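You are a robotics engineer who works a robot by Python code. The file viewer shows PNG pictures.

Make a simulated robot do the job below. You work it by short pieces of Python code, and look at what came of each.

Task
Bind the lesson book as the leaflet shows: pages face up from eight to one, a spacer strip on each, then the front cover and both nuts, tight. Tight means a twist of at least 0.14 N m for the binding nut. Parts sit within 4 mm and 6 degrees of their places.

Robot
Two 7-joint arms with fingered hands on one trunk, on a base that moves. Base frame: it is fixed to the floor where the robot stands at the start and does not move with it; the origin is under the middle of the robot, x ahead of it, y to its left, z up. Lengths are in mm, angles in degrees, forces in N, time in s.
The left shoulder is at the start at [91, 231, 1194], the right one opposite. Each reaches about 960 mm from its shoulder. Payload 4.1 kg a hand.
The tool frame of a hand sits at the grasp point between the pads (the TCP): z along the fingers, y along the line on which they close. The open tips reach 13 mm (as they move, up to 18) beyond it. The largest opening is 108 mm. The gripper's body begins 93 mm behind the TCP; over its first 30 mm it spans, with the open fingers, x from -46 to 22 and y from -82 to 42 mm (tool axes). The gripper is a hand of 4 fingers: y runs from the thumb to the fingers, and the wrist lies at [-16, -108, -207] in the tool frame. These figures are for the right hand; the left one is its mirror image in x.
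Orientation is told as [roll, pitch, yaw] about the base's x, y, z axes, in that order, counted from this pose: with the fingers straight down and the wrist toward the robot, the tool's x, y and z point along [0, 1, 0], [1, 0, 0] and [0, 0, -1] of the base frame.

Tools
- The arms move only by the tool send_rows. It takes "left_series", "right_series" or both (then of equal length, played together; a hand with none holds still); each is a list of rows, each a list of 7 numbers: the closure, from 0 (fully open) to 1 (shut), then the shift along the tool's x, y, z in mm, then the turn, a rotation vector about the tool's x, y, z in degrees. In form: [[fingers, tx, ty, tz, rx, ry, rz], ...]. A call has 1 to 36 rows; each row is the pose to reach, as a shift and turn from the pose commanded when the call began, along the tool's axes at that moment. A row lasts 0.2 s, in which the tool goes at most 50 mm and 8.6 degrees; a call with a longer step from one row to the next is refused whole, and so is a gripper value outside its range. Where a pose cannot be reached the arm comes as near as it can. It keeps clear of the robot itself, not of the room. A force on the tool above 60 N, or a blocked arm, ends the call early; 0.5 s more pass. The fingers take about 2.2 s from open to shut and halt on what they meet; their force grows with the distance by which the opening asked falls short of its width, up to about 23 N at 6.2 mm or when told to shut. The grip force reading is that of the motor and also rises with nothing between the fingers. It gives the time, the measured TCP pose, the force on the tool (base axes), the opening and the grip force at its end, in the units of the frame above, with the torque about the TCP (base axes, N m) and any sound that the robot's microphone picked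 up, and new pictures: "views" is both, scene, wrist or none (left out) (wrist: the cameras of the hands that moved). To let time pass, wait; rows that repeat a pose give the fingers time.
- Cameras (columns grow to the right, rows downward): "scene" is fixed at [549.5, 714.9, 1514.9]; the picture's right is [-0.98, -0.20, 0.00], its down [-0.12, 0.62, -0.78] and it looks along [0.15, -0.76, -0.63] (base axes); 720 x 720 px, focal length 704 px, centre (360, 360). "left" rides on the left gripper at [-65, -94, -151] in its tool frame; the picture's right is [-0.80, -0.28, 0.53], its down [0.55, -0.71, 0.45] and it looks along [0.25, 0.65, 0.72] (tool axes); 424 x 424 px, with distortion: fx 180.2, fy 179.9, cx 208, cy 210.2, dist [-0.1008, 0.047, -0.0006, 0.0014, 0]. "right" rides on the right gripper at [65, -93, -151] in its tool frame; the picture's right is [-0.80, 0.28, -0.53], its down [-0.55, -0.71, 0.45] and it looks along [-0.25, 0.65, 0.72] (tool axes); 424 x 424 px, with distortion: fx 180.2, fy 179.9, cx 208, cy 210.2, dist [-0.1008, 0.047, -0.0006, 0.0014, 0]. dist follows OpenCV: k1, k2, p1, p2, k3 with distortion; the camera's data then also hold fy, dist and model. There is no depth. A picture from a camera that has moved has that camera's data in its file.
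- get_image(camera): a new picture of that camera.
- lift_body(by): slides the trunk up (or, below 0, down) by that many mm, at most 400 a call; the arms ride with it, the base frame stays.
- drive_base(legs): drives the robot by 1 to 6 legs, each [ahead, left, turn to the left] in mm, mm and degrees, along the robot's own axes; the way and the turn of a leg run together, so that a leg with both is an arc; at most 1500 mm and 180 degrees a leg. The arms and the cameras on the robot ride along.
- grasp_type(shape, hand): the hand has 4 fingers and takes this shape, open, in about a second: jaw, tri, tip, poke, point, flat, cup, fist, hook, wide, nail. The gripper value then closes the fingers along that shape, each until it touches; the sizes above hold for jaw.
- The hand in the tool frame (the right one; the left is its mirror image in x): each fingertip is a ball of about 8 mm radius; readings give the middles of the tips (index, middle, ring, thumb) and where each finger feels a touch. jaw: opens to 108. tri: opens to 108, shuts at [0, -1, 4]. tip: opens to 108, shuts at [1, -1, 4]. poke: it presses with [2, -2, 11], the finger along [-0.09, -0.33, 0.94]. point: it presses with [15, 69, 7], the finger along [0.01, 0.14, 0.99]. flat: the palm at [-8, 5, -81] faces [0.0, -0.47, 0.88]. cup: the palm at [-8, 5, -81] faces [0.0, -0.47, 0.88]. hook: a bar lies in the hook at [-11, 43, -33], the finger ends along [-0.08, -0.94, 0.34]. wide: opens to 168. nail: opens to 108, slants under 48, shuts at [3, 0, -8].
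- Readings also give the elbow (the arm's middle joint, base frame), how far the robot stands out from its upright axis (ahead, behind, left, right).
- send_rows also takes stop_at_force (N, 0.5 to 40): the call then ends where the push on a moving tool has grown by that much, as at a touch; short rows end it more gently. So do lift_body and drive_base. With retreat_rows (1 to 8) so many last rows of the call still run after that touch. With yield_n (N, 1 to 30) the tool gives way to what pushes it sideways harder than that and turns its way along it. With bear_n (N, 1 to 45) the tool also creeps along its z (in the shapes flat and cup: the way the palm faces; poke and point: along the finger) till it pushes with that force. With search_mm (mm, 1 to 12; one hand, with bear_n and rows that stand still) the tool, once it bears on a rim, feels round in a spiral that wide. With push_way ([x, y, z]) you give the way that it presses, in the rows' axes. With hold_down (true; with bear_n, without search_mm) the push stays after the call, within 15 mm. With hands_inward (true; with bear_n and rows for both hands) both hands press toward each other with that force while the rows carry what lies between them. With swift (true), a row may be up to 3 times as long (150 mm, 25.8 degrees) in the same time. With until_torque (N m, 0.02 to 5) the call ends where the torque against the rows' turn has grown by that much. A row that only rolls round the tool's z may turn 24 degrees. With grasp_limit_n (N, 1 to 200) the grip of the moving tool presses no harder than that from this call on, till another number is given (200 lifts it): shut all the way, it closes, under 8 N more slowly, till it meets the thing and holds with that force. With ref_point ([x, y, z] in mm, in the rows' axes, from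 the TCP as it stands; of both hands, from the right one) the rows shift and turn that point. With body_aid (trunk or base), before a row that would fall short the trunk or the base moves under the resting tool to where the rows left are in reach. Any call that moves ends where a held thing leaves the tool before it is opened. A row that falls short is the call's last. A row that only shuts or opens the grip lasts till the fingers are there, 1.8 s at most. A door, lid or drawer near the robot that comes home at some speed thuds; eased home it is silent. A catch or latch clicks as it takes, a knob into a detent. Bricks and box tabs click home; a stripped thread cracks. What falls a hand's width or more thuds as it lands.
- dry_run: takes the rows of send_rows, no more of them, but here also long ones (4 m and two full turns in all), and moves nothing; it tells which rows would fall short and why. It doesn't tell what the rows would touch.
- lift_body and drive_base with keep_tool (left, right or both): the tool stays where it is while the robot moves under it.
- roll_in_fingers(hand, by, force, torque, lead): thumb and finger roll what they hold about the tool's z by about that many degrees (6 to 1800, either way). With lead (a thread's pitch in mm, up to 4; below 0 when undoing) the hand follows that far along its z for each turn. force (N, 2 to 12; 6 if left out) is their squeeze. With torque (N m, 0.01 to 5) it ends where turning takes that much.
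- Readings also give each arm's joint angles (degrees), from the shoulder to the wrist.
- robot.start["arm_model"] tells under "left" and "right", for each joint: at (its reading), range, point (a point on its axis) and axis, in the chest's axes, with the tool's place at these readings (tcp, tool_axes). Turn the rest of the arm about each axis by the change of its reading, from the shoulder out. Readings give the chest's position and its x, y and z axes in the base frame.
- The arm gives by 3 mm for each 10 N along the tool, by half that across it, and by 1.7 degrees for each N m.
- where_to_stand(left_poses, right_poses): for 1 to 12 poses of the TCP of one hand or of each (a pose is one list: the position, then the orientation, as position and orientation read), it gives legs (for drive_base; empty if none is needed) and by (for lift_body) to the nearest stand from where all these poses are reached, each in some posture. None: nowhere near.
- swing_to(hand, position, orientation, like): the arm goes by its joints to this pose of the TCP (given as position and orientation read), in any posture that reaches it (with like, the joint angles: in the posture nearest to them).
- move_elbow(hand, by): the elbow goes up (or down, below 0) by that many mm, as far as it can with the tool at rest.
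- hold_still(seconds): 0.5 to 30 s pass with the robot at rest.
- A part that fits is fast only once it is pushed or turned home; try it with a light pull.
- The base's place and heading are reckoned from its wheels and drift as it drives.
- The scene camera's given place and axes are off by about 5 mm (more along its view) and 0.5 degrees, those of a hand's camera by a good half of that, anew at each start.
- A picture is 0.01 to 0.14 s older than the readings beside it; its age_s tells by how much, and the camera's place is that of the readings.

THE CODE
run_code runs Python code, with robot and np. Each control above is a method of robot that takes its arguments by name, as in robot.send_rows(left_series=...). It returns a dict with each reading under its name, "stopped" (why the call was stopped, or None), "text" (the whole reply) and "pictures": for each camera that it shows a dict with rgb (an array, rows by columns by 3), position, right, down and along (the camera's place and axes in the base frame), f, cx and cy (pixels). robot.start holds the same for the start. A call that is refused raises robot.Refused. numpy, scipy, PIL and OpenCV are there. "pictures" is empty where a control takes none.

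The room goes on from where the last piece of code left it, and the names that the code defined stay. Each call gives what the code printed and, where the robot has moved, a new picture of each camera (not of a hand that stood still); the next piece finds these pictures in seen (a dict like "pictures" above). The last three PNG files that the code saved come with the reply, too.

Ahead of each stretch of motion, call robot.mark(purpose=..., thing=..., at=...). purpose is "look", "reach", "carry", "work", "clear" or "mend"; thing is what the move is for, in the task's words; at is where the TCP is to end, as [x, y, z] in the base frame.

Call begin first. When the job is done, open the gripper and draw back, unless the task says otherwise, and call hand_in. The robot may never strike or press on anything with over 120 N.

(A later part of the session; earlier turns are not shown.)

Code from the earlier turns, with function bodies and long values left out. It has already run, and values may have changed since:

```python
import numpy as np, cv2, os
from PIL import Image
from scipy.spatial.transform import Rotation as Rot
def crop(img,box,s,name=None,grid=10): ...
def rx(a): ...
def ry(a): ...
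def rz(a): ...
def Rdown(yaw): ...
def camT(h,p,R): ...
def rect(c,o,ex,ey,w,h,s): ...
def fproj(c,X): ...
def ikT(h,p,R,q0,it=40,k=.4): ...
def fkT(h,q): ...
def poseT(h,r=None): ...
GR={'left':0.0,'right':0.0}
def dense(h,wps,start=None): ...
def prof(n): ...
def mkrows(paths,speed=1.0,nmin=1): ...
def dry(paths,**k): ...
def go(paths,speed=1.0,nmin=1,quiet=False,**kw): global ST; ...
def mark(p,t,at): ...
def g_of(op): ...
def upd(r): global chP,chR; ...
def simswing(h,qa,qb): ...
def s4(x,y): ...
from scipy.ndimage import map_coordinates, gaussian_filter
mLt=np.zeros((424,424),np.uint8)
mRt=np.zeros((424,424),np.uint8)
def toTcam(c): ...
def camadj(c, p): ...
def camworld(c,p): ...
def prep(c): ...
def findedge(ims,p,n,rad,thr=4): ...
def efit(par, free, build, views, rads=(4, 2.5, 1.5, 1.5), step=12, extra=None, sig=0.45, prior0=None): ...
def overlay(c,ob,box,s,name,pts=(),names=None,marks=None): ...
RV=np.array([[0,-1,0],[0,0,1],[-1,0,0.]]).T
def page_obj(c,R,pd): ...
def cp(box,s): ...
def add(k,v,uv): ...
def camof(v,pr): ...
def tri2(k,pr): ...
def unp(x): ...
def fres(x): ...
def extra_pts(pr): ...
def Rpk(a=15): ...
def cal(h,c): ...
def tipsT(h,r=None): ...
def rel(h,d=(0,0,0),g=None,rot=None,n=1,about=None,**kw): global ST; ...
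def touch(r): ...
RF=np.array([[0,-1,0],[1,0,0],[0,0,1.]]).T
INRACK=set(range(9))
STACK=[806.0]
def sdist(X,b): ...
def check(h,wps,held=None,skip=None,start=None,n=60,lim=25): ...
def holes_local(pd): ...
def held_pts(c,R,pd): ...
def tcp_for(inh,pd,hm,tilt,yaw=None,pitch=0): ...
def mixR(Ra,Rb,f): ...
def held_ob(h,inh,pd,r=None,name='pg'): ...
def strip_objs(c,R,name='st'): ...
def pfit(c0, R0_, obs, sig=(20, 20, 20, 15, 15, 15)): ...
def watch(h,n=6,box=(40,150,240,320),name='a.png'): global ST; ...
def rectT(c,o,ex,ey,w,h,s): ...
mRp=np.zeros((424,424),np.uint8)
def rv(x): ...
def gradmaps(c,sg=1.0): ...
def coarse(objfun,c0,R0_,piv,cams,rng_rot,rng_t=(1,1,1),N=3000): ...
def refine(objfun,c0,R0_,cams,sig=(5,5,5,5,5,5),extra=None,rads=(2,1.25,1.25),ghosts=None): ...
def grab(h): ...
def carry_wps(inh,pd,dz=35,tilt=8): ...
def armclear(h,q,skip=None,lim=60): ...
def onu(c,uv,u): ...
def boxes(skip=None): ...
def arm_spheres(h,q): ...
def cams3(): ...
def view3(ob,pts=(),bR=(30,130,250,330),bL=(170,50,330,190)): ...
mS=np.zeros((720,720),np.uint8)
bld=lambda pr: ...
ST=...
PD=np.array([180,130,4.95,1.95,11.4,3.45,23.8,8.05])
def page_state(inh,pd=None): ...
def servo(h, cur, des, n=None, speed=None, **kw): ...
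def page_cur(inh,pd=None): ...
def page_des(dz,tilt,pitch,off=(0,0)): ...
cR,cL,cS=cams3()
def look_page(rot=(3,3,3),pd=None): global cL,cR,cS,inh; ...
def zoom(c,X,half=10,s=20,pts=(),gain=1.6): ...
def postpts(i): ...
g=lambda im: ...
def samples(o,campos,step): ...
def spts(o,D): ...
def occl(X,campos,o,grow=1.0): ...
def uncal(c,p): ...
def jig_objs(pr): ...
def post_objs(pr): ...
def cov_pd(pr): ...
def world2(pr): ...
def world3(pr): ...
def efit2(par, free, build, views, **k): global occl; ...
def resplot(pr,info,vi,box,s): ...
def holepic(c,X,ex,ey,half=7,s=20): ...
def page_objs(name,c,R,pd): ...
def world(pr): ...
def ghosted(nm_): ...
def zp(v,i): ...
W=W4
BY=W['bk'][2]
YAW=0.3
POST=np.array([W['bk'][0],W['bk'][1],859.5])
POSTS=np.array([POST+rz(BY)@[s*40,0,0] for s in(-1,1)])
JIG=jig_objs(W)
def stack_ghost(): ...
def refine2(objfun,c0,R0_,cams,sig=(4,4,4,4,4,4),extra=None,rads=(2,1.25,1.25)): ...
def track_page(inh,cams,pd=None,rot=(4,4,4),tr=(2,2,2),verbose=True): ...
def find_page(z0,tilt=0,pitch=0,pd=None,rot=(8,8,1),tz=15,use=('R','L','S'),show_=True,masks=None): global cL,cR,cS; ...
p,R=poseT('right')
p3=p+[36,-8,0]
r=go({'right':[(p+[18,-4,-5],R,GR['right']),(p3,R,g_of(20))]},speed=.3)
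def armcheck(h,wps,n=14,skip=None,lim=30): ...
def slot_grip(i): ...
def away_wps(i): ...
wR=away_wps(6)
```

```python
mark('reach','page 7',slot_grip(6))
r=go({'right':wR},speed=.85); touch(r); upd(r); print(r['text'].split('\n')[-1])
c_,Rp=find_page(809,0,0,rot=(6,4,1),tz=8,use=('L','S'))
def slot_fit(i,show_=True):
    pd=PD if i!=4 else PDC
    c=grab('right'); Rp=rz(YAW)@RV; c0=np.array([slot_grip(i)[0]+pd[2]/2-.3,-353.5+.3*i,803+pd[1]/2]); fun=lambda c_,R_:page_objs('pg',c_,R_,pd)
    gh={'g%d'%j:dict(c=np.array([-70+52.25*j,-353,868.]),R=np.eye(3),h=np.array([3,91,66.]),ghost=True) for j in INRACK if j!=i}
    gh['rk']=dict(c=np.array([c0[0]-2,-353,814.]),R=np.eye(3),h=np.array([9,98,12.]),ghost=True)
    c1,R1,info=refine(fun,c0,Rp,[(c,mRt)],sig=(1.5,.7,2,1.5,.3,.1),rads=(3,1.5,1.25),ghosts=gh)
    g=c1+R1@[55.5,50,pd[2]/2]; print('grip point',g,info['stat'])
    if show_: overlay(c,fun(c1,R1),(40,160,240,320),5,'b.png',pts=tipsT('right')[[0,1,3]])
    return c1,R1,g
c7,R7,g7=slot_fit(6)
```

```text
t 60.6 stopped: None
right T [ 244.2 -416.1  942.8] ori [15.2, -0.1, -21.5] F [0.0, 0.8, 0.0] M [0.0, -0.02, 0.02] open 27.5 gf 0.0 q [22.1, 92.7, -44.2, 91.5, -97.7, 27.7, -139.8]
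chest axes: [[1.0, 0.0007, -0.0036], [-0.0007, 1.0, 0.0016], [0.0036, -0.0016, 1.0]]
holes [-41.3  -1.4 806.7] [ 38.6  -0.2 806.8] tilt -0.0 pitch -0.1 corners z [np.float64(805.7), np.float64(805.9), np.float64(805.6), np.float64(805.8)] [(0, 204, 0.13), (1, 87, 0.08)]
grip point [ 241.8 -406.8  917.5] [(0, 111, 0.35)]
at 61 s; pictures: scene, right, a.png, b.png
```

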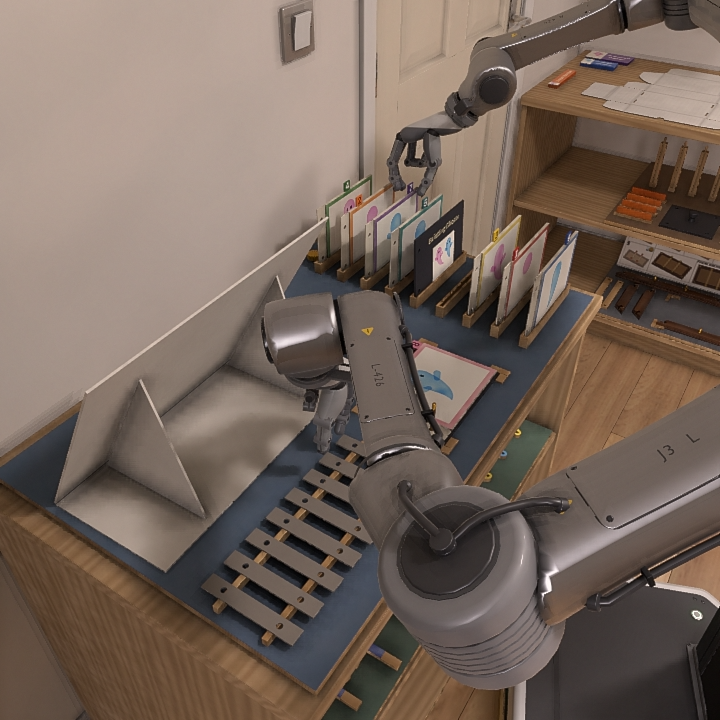

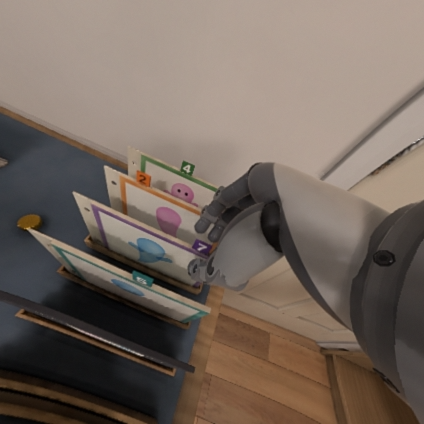

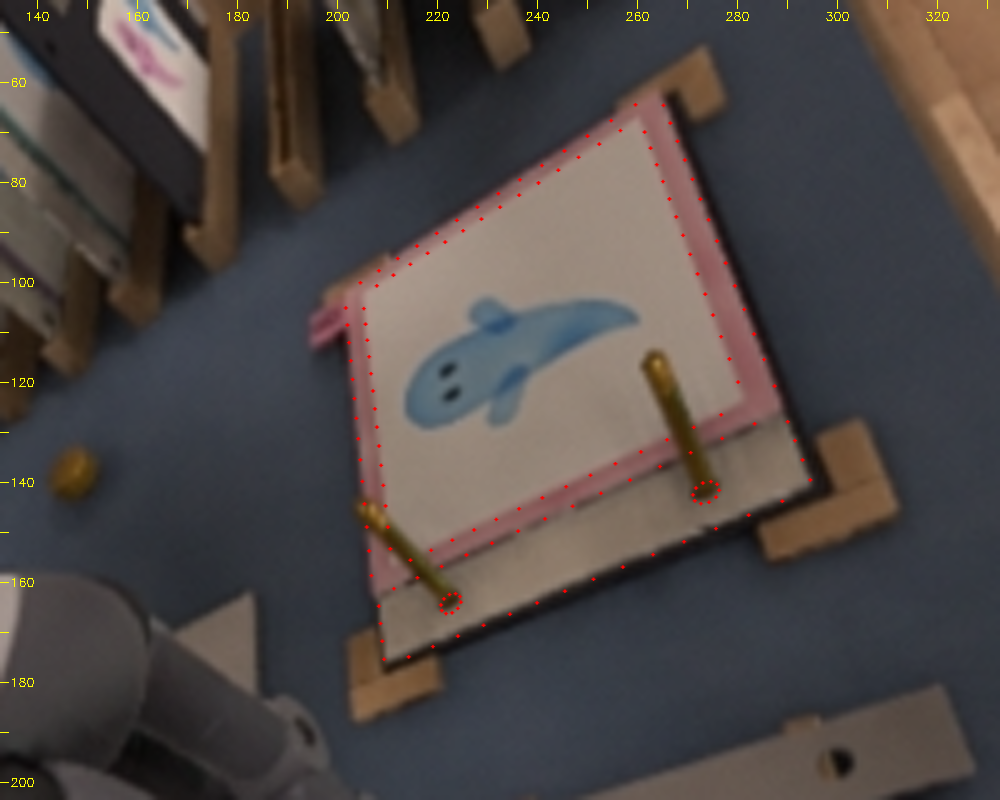

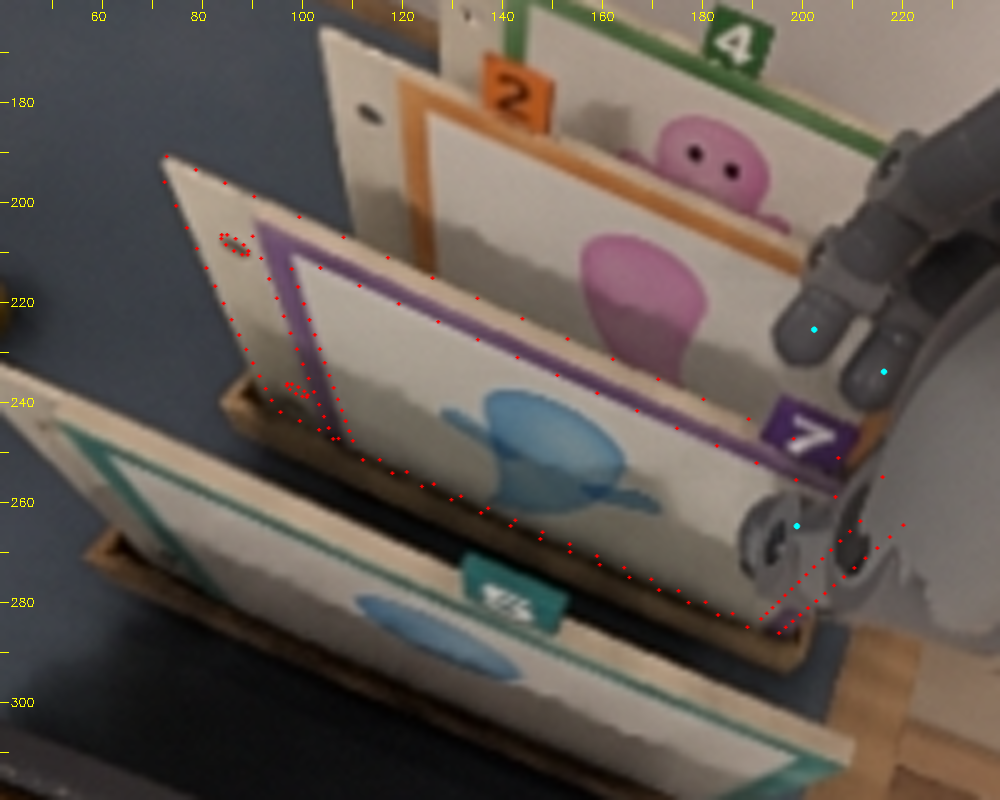

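```python
SD=np.array([129.7,20.95,1.2])
ZS=W['zt'][0]+W['sd'][4]; print('strip top',ZS)
def strip_objs(c,R,name='st',holes=True):
    return {name:dict(c=np.array(c),R=R,h=SD/2,circ=[((s*40,0,-.4),3.6) for s in(-1,1)] if holes else [])}
SP={i:np.array(W['s%d'%i]) for i in range(8)}; SP[0]=np.array([-13,88,0.])
def fit_strips(ids,cams,rads=(4,2,1.25)):
    def build(pr):
        ob={}
        for i in ids: ob.update(strip_objs(np.r_[pr['s%d'%i][:2],ZS-SD[2]/2],rz(pr['s%d'%i][2]),'s%d'%i,holes=False))
        return ob
    pr,info=efit({'s%d'%i:SP[i] for i in ids},{'s%d'%i:[4,4,4] for i in ids},build,[((lambda pr,c=c:c),m,None) for c,m in cams],rads=rads,step=7)
    for i in ids: SP[i]=pr['s%d'%i]
    print({i:SP[i] for i in ids},info['stat']); return build(pr)
ob=fit_strips([0,1,2],[(cL,mLt)])
overlay(cL,ob,(190,160,370,300),5,'b.png')
mark('reach','spacer strip',np.r_[SP[0][:2],ZS])
r=robot.grasp_type(shape='nail',hand='left'); ST={**ST,**r}; GR['left']=0.0; print(r['left_fingertips'])
RS=Rdown(-90+SP[0][2])
r=go({'left':[(np.r_[SP[0][:2],ZS+22],RS,g_of(30))]},speed=.8); print(r['left_fingertips'])
cL=grab('left'); overlay(cL,ob,(160,180,290,300),8,'a.png',pts=list(tipsT('left')[[0,3]])+[poseT('left')[0]])
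```

```text
strip top 815.6756631397657
{0: array([-12.4,  91. ,   1.6]), 1: array([-13. , 132.2,   0.7]), 2: array([-13.3, 168.7,   0.2])} [(0, 97, 0.11)]
[[1.0, 60.8, 2.4], [9.8, -4.3, -48.8], [27.0, -7.4, -59.4], [7.8, -60.3, 2.0]]
t 64.2 stopped: None
left T [-12.7  91.6 837.4] ori [0.1, -0.2, -110.1] F [0.7, -0.4, 0.3] M [0.01, -0.01, -0.02] open 31.8 gf 0.4 q [50.6, 39.0, -64.9, 104.6, 87.5, -60.9, -46.5]
[[-2.1, 23.1, -7.4], [10.5, -4.7, -50.9], [27.2, -7.4, -58.9], [0.2, -24.2, -8.5]]
at 64 s; pictures: scene, left, b.png, a.png
```

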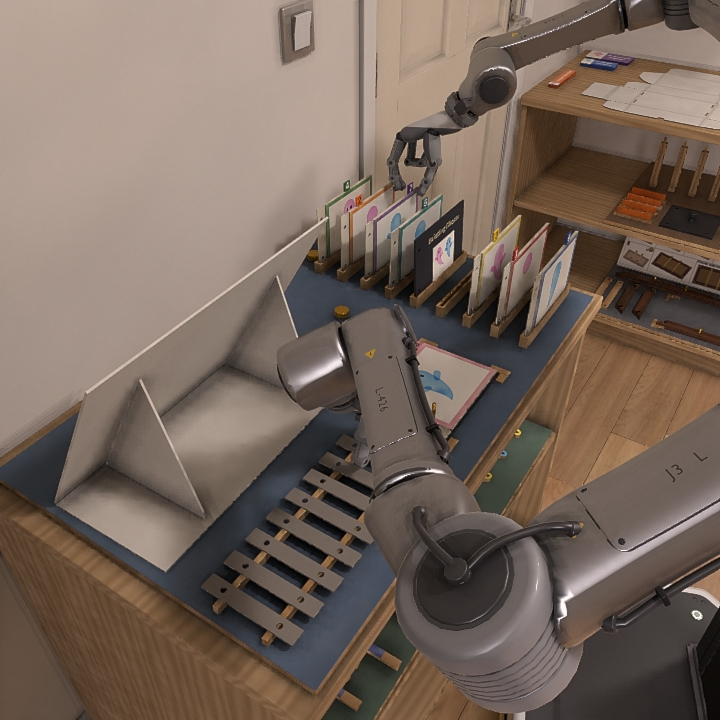

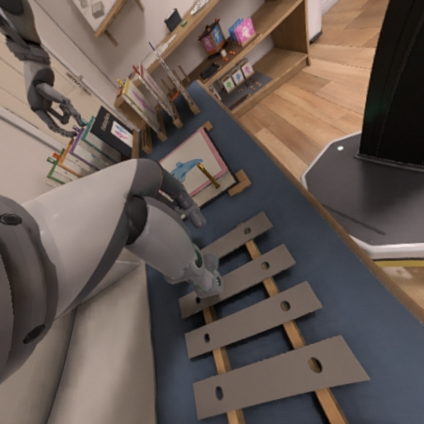

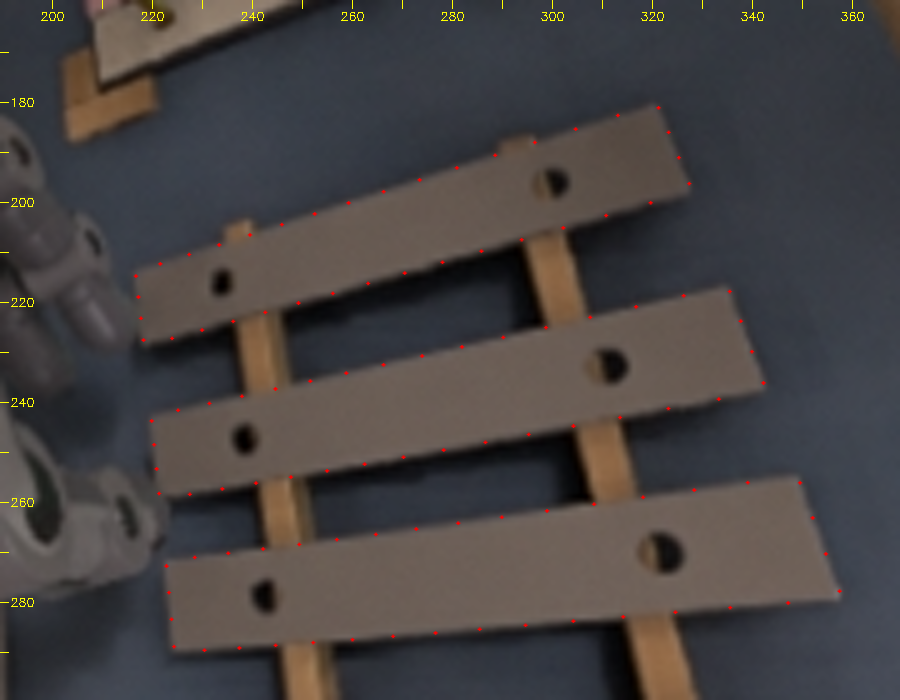

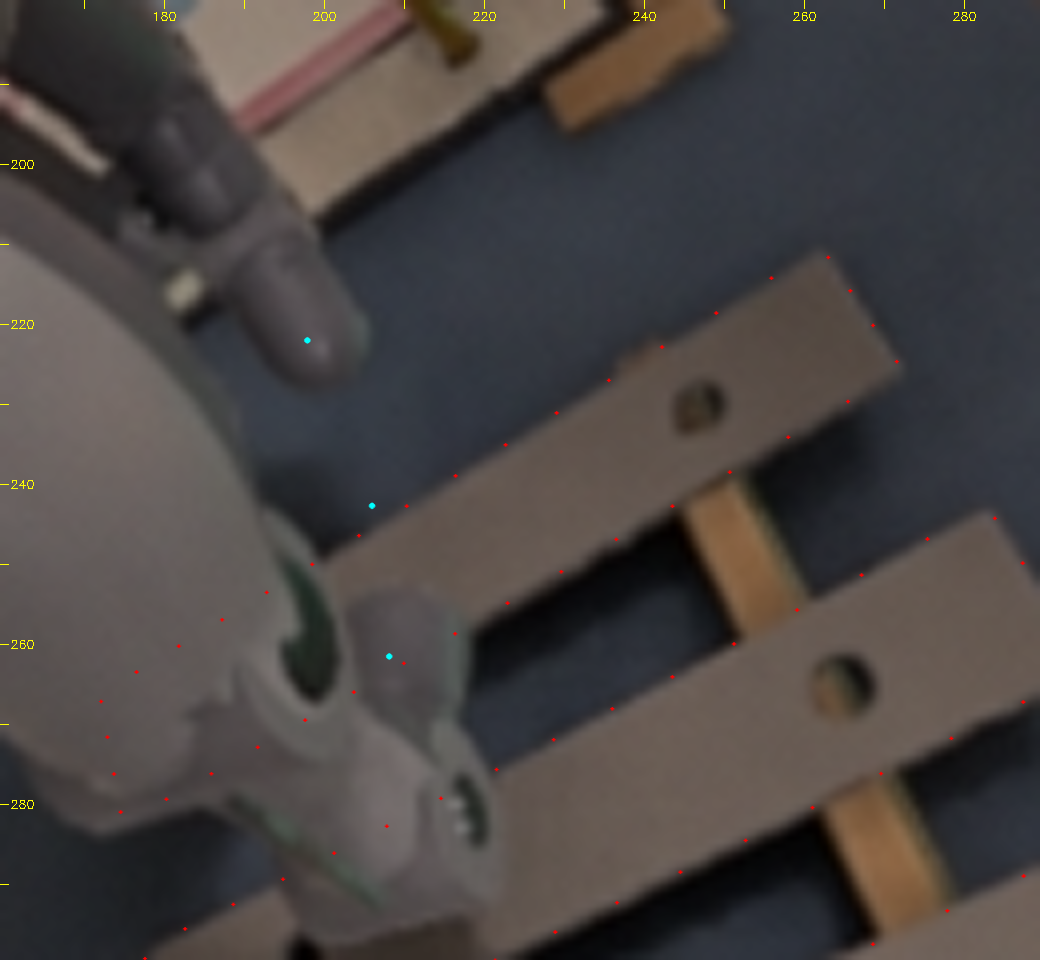

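```python
sg=np.r_[SP[0][:2]+[0.8,-2.0],812.3]
r=go({'left':[(sg+[0,0,8],RS,g_of(25)),(sg,RS,g_of(25))]},speed=.25,stop_at_force=4); touch(r); print(r['left_fingertips'])
if r['stopped'] is None:
    r=rel('left',(0,1.5,0),g=1.0,hold=3,grasp_limit_n=4); touch(r); print(r['left_fingertips'])
cL=grab('left'); overlay(cL,ob,(160,180,290,300),8,'a.png',pts=list(tipsT('left')[[0,3]]))
```

```text
t 65.8 stopped: None
left T [-11.7  87.6 813.4] ori [0.0, -0.1, -110.6] F [0.3, -1.0, 0.0] M [-0.01, 0.02, -0.01] open 26.3 gf 0.0 q [49.5, 37.1, -65.9, 101.3, 86.9, -60.2, -49.2]
[[-2.0, 20.6, -8.4], [7.9, -3.2, -51.2], [26.9, -6.6, -60.7], [0.1, -20.6, -8.6]]
t 67.0 stopped: None
left T [-10.4  89.3 811.8] ori [0.0, -0.1, -110.5] F [-0.5, 0.4, 1.8] M [-0.02, 0.0, 0.02] open 16.2 gf 3.3 q [49.5, 37.3, -65.8, 101.4, 87.0, -60.2, -49.3]
   left_touch [[-1.4, 9.8, -3.5], None, None, [1.5, -10.5, -3.4]]
[[-2.1, 13.7, -8.7], [8.1, -4.1, -56.2], [26.7, -6.5, -64.4], [-0.9, -16.8, -8.9]]
at 67 s; pictures: scene, left, a.png
```

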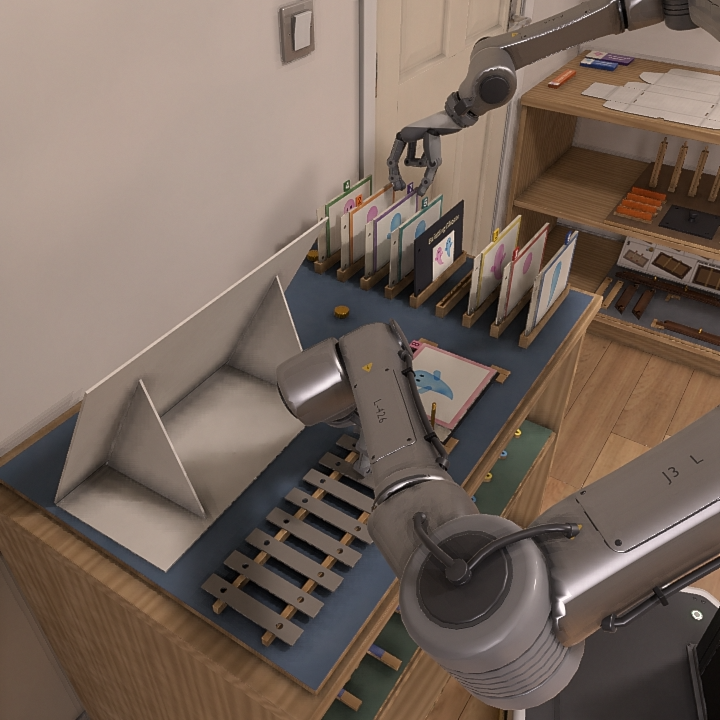

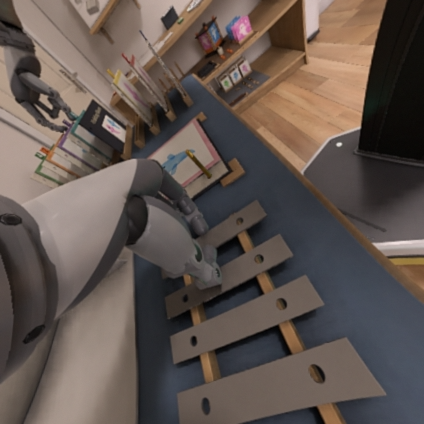

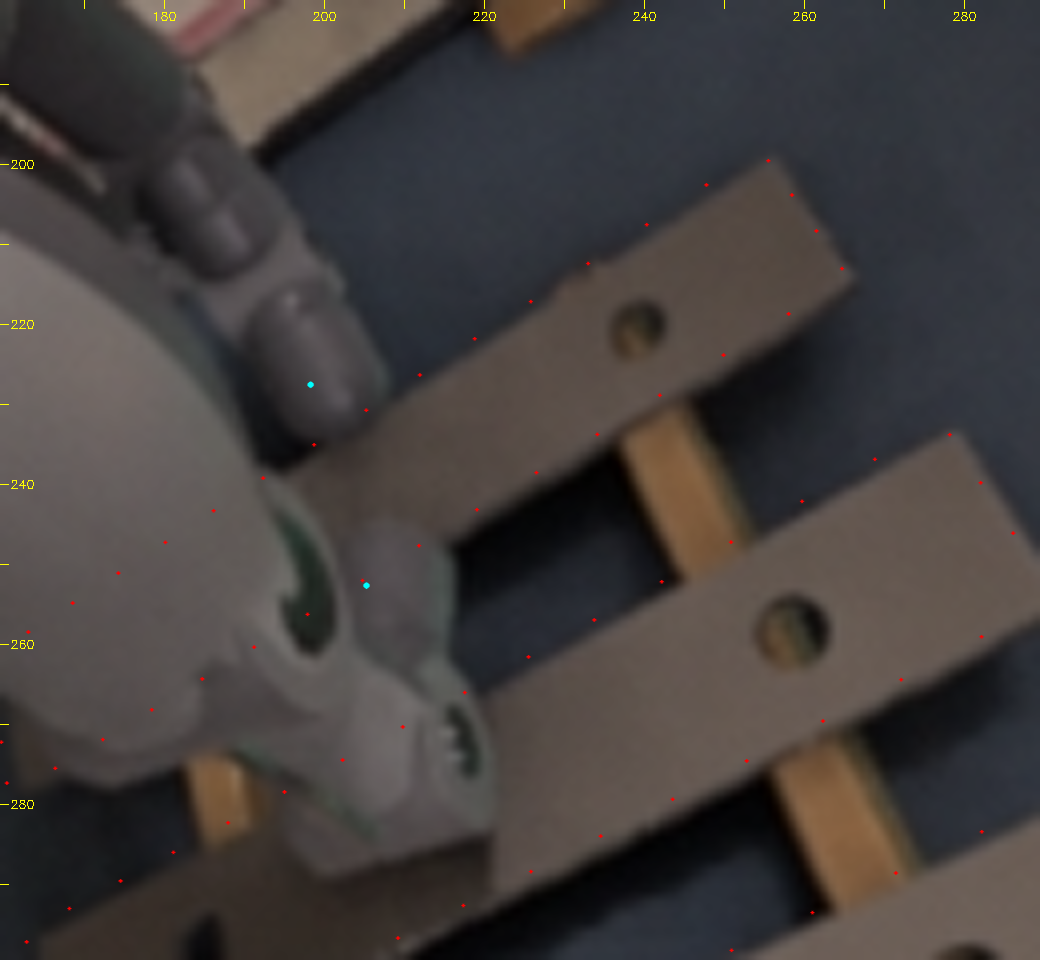

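```python
p,R=poseT('left'); inS0=(R.T@(np.r_[SP[0][:2],ZS-.6]-p),np.diag([1,-1,-1.])); inS=inS0; print(inS0[0])
RSp=Rdown(-90+BY)
ph=POST+[0,0,9]-RSp@inS[0]
mark('carry','spacer strip',ph)
r=go({'left':[(p+[0,-1,20],R,1.),(np.array([-6,45,874.]),RSp,1.),(ph,RSp,1.)]},speed=.55); touch(r); print(r['left_fingertips'])
mLn=np.zeros((424,424),np.uint8)
cv2.fillPoly(mLn,[np.array([(0,188),(20,199),(138,154),(162,156),(190,186),(211,226),(207,238),(219,246),(225,284),(200,293),(186,280),(165,279),(125,256),(72,314),(0,390)])],1)
def track_strip(inS,rot=(6,8,6),tr=(2,1.5,2),show_=True):
    global cL
    cL=grab('left'); p,R=poseT('left'); cams=[(cL,mLn)]; fun=lambda c,R_:strip_objs(c,R_)
    c,Rs=coarse(fun,p+R@inS[0],R@inS[1],p+R@inS[0],cams,rot,tr)
    tc=[t for t in ST.get('left_touch') or [] if t is not None]; m=np.mean(tc,0) if len(tc)==2 else inS[0]
    def ex(c,Rs):
        d=(p+R@m-c)@Rs; roll=(Rs[:,2]@(R@(np.array(tc[0])-tc[1])))/21 if len(tc)==2 else 0
        return np.array([d[1]/.6,d[2]/.7,roll/.06])
    c,Rs,info=refine2(fun,c,Rs,cams,extra=ex)
    H=c+np.array([[-40,0,0],[40,0,0]])@Rs.T; out=(R.T@(c-p),R.T@Rs)
    print('in hand',out[0],np.degrees(Rot.from_matrix(inS0[1].T@out[1]).as_rotvec()),'holes-posts N',H[0]-POSTS[0],'F',H[1]-POSTS[1],info['stat'],'sd',info['sd']['x'])
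    if show_: overlay(camadj(cL,info['pr']['c0']),{**fun(c,Rs),**JIG},(140,180,300,320),7,'a.png',pts=POSTS)
    return out
inS=track_strip(inS)
```

```text
[-2.  -1.7 -3.3]
t 68.9 stopped: None
left T [ -1.4  -3.5 866.5] ori [0.0, 0.1, -111.6] F [-0.7, -0.7, -0.5] M [0.02, 0.02, 0.02] open 14.9 gf 3.9 q [55.4, 30.0, -67.7, 105.6, 82.3, -61.3, -35.3]
   left_touch [[3.6, 9.8, -0.4], None, None, [4.0, -11.2, -1.5]]
[[-2.1, 13.7, -8.7], [8.2, -3.1, -58.7], [26.7, -6.3, -66.9], [-0.9, -16.0, -9.2]]
in hand [-3.1 -2.2  0.5] [ 1.7 -5.8 -5.9] holes-posts N [-1.7  3.2  2.6] F [-2.5 -5.2 10.5] [(0, 70, 0.12)] sd [0.2 0.4 0.6 1.4 1.7 1. ]
at 69 s; pictures: scene, left, a.png
```

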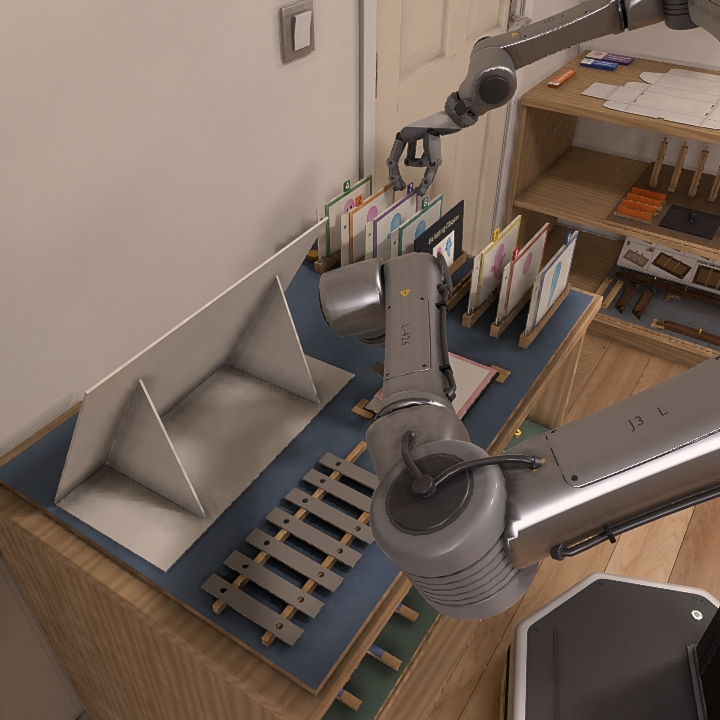

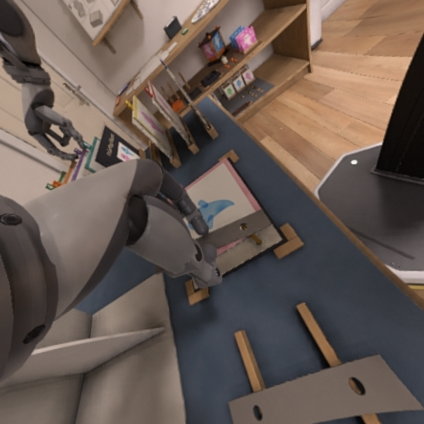

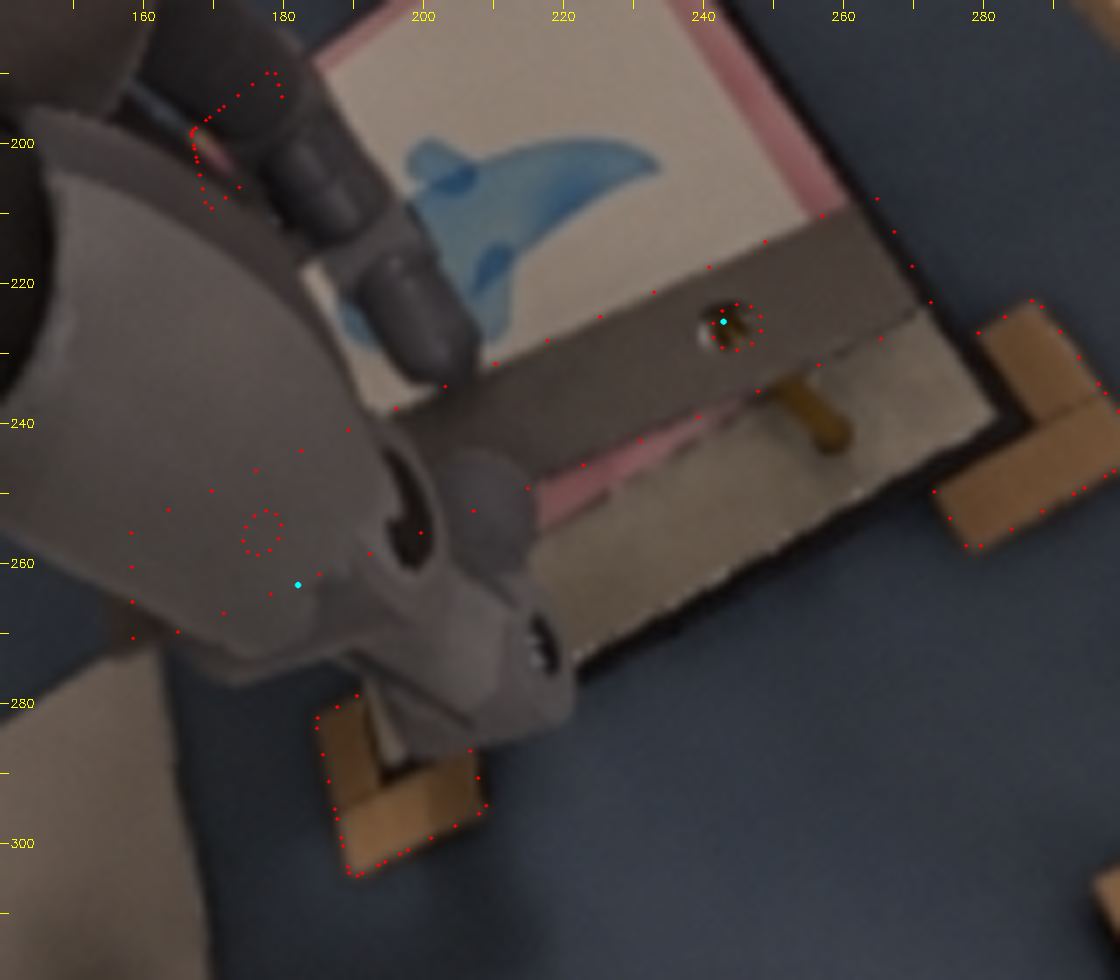

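```python
mLn=np.zeros((424,424),np.uint8)
cv2.fillPoly(mLn,[np.array([(0,188),(20,199),(138,154),(162,156),(190,186),(211,226),(208,238),(218,246),(225,284),(200,292),(186,278),(172,280),(160,269),(125,253),(72,314),(0,390)])],1)
def strip_coarse(c0,R0_,cam,mask,rot,tr,N=4000):
    im=gaussian_filter(cam['rgb'].astype(float),(.5,.5,0)); lg=np.log(im+4)
    F=np.dstack([lg.mean(-1)*1.0,(lg[...,0]-lg[...,2])*3,(lg[...,0]-lg[...,1])*3])
    hx,hy=SD[0]/2,SD[1]/2; IN=[];OUT=[]
    for x in np.linspace(-62,62,32):
        for s in(-1,1): IN.append((x,s*(hy-1.6)));OUT.append((x,s*(hy+1.9)))
    for y in np.linspace(-8,8,9):
        for s in(-1,1): IN.append((s*(hx-1.7),y));OUT.append((s*(hx+1.9),y))
    for a in np.linspace(0,2*np.pi,16,endpoint=False):
        for s in(-1,1): IN.append((s*40+5.4*np.cos(a),5.4*np.sin(a)));OUT.append((s*40+2.2*np.cos(a),2.2*np.sin(a)))
    Xl=np.c_[np.vstack([IN,OUT]),np.zeros(2*len(IN))]; n=len(IN)
    pc=fproj(cam,c0+np.array([[x,0,0] for x in np.linspace(-30,-18,7)]+[[-52,0,0]])@R0_.T); ref=np.median(np.stack([map_coordinates(F[...,k],[pc[:,1],pc[:,0]],order=1) for k in range(3)],-1),0)
    E=np.linalg.norm(F-ref,axis=-1); G=np.exp(-(E/.22)**2)
    sc=np.r_[tr,rot].astype(float); g=np.random.default_rng(1); cen=np.zeros((1,6))
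    for it,shr in enumerate((1,.35,.15,.06)):
        xs=np.clip(np.vstack([cen,cen[g.integers(len(cen),size=N)]+g.uniform(-1,1,(N,6))*sc*shr]),-sc*1.3,sc*1.3)
        Rs=R0_@Rot.from_rotvec(np.radians(xs[:,3:])).as_matrix(); X=np.einsum('nij,mj->nmi',Rs,Xl)+c0+(xs[:,:3]@R0_.T)[:,None]
        p=fproj(cam,X.reshape(-1,3)); v=map_coordinates(G,[p[:,1],p[:,0]],order=1).reshape(len(xs),-1); q=np.clip(p.round().astype(int),0,423); m=(mask[q[:,1],q[:,0]]==0).reshape(len(xs),-1)
        ok=m[:,:n]&m[:,n:]; score=(np.where(ok,v[:,:n]-v[:,n:],.4)).mean(1)-.004*((xs/sc)**2).sum(1)
        cen=xs[np.argsort(-score)[:20 if it==0 else 8]]
    return c0+R0_@cen[0,:3],R0_@rv(cen[0,3:])
def track_strip(inS,rot=(4,8,7),tr=(3,1.5,1.5),show_=True):
    global cL,HS
    cL=grab('left'); p,R=poseT('left'); cams=[(cL,mLn)]; fun=lambda c,R_:strip_objs(c,R_)
    tc=[t for t in ST.get('left_touch') or [] if t is not None]; m=np.mean(tc,0) if len(tc)==2 else inS[0]
    c,Rs=strip_coarse(p+R@np.array([inS[0][0],m[1],m[2]]),R@inS[1],cL,mLn,rot,tr)
    def ex(c,Rs):
        d=(p+R@m-c)@Rs; roll=(Rs[:,2]@(R@(np.array(tc[0])-tc[1])))/21 if len(tc)==2 else 0
        return np.array([d[1]/.6,d[2]/.7,roll/.06])
    c,Rs,info=refine2(fun,c,Rs,cams,extra=ex,rads=(1.25,1.25))
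    H=c+np.array([[-40,0,0],[40,0,0]])@Rs.T; out=(R.T@(c-p),R.T@Rs); HS=H
    print('in hand',out[0],np.degrees(Rot.from_matrix(inS0[1].T@out[1]).as_rotvec()),'holes-posts N',H[0]-POSTS[0],'F',H[1]-POSTS[1],info['stat'],'sd',info['sd']['x'])
    if show_: overlay(camadj(cL,info['pr']['c0']),{**fun(c,Rs),**JIG},(140,180,300,320),7,'a.png',pts=POSTS)
    return out
inS=track_strip(inS0)
```

```text
in hand [-2.  -1.1  1.2] [  2.4 -12.7  -1.6] holes-posts N [-0.  -0.8 -2.9] F [-2.  -3.4 14.6] [(0, 75, 0.13)] sd [0.3 0.4 0.5 1.5 1.2 0.8]
at 69 s; pictures: a.png
```

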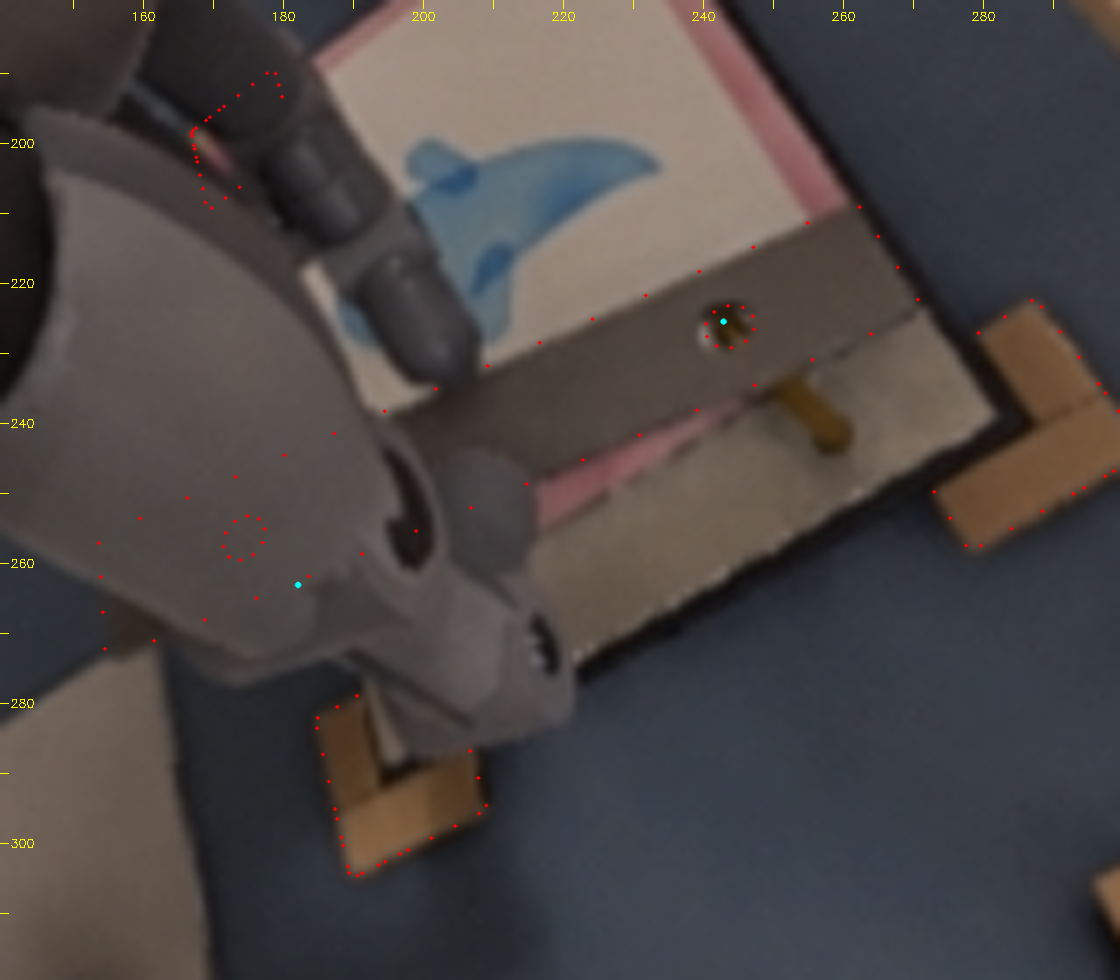

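```python
c2=dict(cL); c2['rgb']=np.clip(255*(cL['rgb']/255.)**.6,0,255).astype(np.uint8)
A=crop(c2['rgb'],(230,200,280,245),15,grid=5); B=crop(c2['rgb'],(145,245,175,290),15,grid=5)
Image.fromarray(np.hstack([A,B])).save('a.png')
crop(grab('scene')['rgb'],(340,340,480,460),7,'b.png')
```

```text
at 69 s; pictures: a.png, b.png
```

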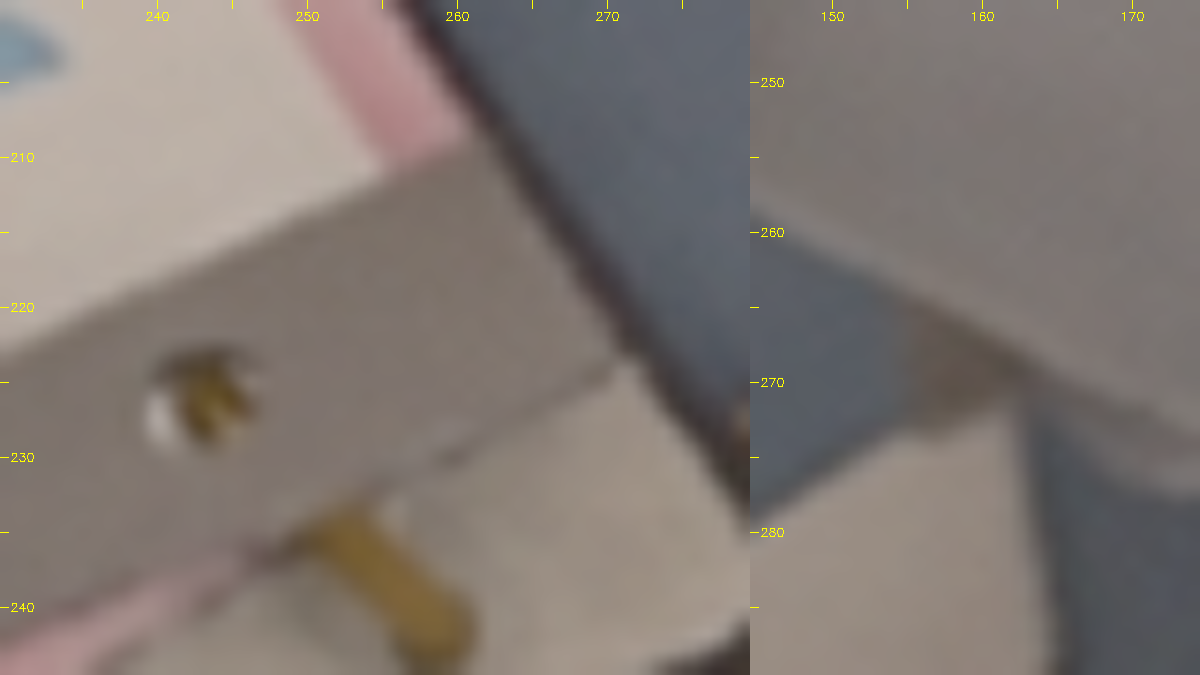

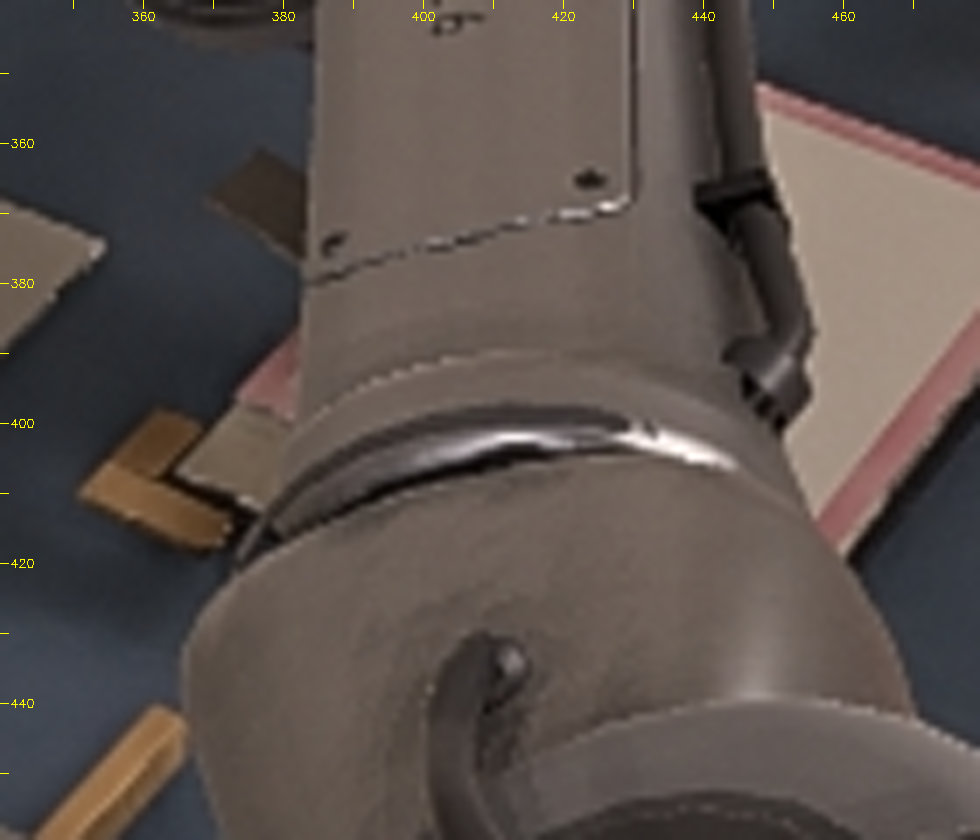

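```python
cS=grab('scene'); A_=cp((230,200),15); B_=cp((145,245),15); S_=cp((340,340),7)
p,R=poseT('left')
obs=[(cL,(-40,0,0),A_(203,398)),(cL,(-64.9,-10.5,.6),A_(470,136)),(cL,(-64.9,10.5,0),A_(622,362)),(cL,(64.9,10.5,0),B_(160,448)),(cS,(64.9,-10.5,.6),S_(259,147)),(cS,(64.9,10.5,0),S_(204,201))]
c_,Rs=pfit(p+R@inS[0],R@inS[1],obs); H=c_+np.array([[-40,0,0],[40,0,0]])@Rs.T
print(R.T@(c_-p),np.degrees(Rot.from_matrix(inS0[1].T@R.T@Rs).as_rotvec()),H-POSTS)
```

```text
pfit [-0.3  0.4 -0.5  0.4  0.7  0.4] res [ 0.   0.3  0.1 -0.1 -0.4 -0.  -0.   0.4  0.5  0.1  0.3 -0.1]
[-2.1 -1.5  1.7] [  2.8 -12.   -1.1] [[-0.3 -0.7 -3. ]
 [-2.  -2.7 13.6]]
at 69 s; pictures: none, as the robot has not moved
```

```python
inS=(R.T@(c_-p),R.T@Rs)
def strip_cur(inS,x=0):
    p,R=poseT('left'); c,Rs=p+R@inS[0],R@inS[1]; return c+Rs@[x,0,0],Rs
cur=strip_cur(inS,-40); des=(POSTS[0]+[0.1,0,-5],rz(BY)@ry(-5.5))
Q=des[1]@cur[1].T; pt=des[0]+Q@(p-cur[0]); Rt=Q@R
upd(ST)
for dz in(0,-45):
    q2,e,mg=ikT('left',pt+[0,0,dz],Rt,ST['left_joint angles'],it=15,k=0); print(q2,armclear('left',q2,lim=90))
r=servo('left',cur,des,n=4); touch(r)
inS=track_strip(inS,rot=(3,5,3),tr=(2,1.5,1.5))
```

```text
[ 56.   28.1 -66.1  98.3  91.5 -63.4 -39.6] {'board': (72, 9), 'fin': (85, 9)}
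[ 53.5  25.9 -68.1  93.3  90.2 -61.4 -44. ] {'board': (86, 9), 'fin': (76, 9)}
t 70.2 stopped: None
left T [ -0.2  -1.  859.3] ori [-6.7, -2.9, -110.4] F [0.2, -0.1, 0.0] M [-0.04, 0.05, 0.03] open 14.7 gf 3.7 q [55.3, 28.6, -65.7, 99.4, 90.9, -63.6, -39.2]
   left_touch [[3.0, 10.9, 0.0], None, None, [3.6, -9.8, -1.3]]
in hand [-0.4 -0.8  0.3] [  1.4 -12.4  -2.7] holes-posts N [ 2.   0.9 -4.6] F [ 1.6 -1.   3.5] [(0, 71, 0.14)] sd [0.2 0.4 0.6 1.5 1.3 0.9]
at 70 s; pictures: scene, left, a.png
```

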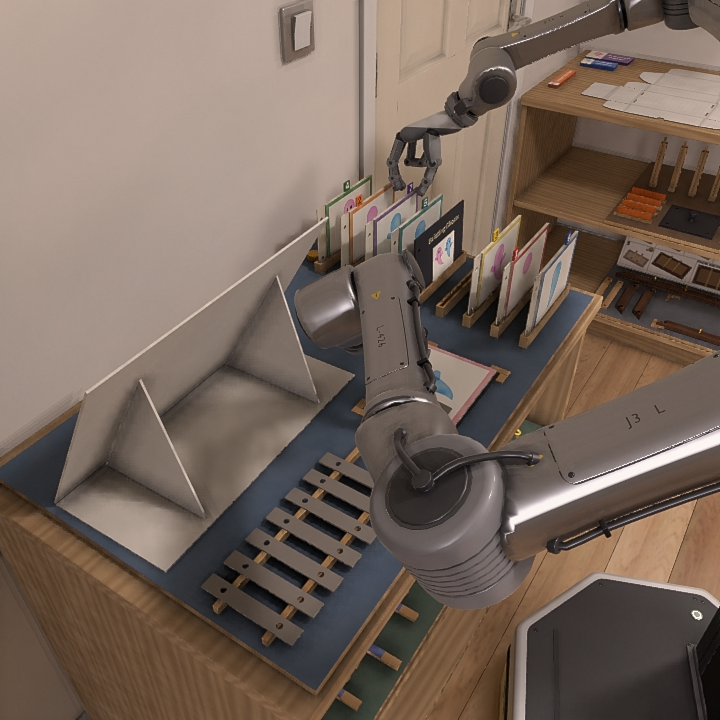

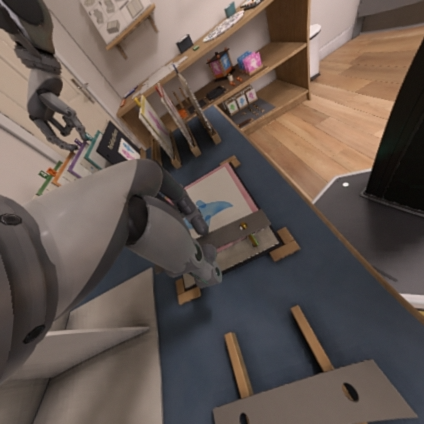

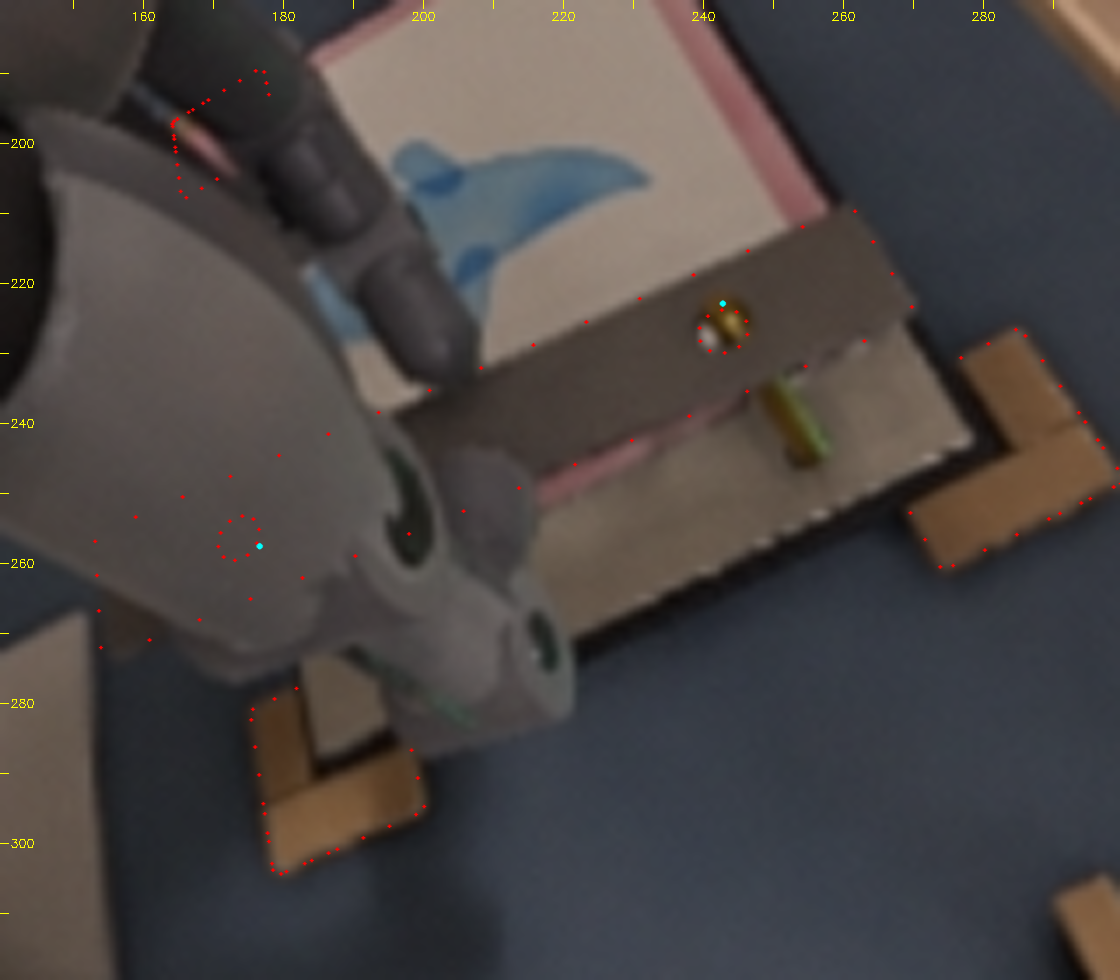

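```python
cur=strip_cur(inS,-40)
r=rel('left',(-.9,-.2,-2),rot=(0,0,1.0),about=cur[0],n=1)
r=rel('left',(0,0,-12),n=4,stop_at_force=3); touch(r)
inS=track_strip(inS,rot=(3,8,3),tr=(2,1.5,1.5))
```

```text
t 70.9 stopped: None
left T [ -1.7   0.2 857.8] ori [-6.6, -2.8, -109.4] F [0.4, -0.1, 0.2] M [-0.02, 0.04, 0.01] open 14.4 gf 4.2 q [55.0, 28.8, -65.8, 99.8, 90.1, -63.0, -38.2]
t 72.3 stopped: stopped in row 4 (left hand): the force on the tool changed by as much as was asked; the commanded pose now lies on the row's line, as far along as the tool got
left T [ -2.5   0.6 848.5] ori [-6.6, -2.8, -109.4] F [-0.7, 0.4, -0.3] M [0.02, -0.08, 0.0] open 13.5 gf 4.5 q [54.4, 28.4, -66.1, 98.9, 89.8, -62.7, -39.0]
   left_touch [[2.6, 10.3, 0.3], None, None, [3.8, -11.2, -1.3]]
in hand [-1.  -0.7  1.8] [  0.8 -25.5  -1. ] holes-posts N [  0.8   0.1 -25.7] F [-3.6  2.7  0.3] [(0, 71, 0.16)] sd [0.4 0.4 0.4 1.4 1.1 0.7]
at 72 s; pictures: scene, left, a.png
```

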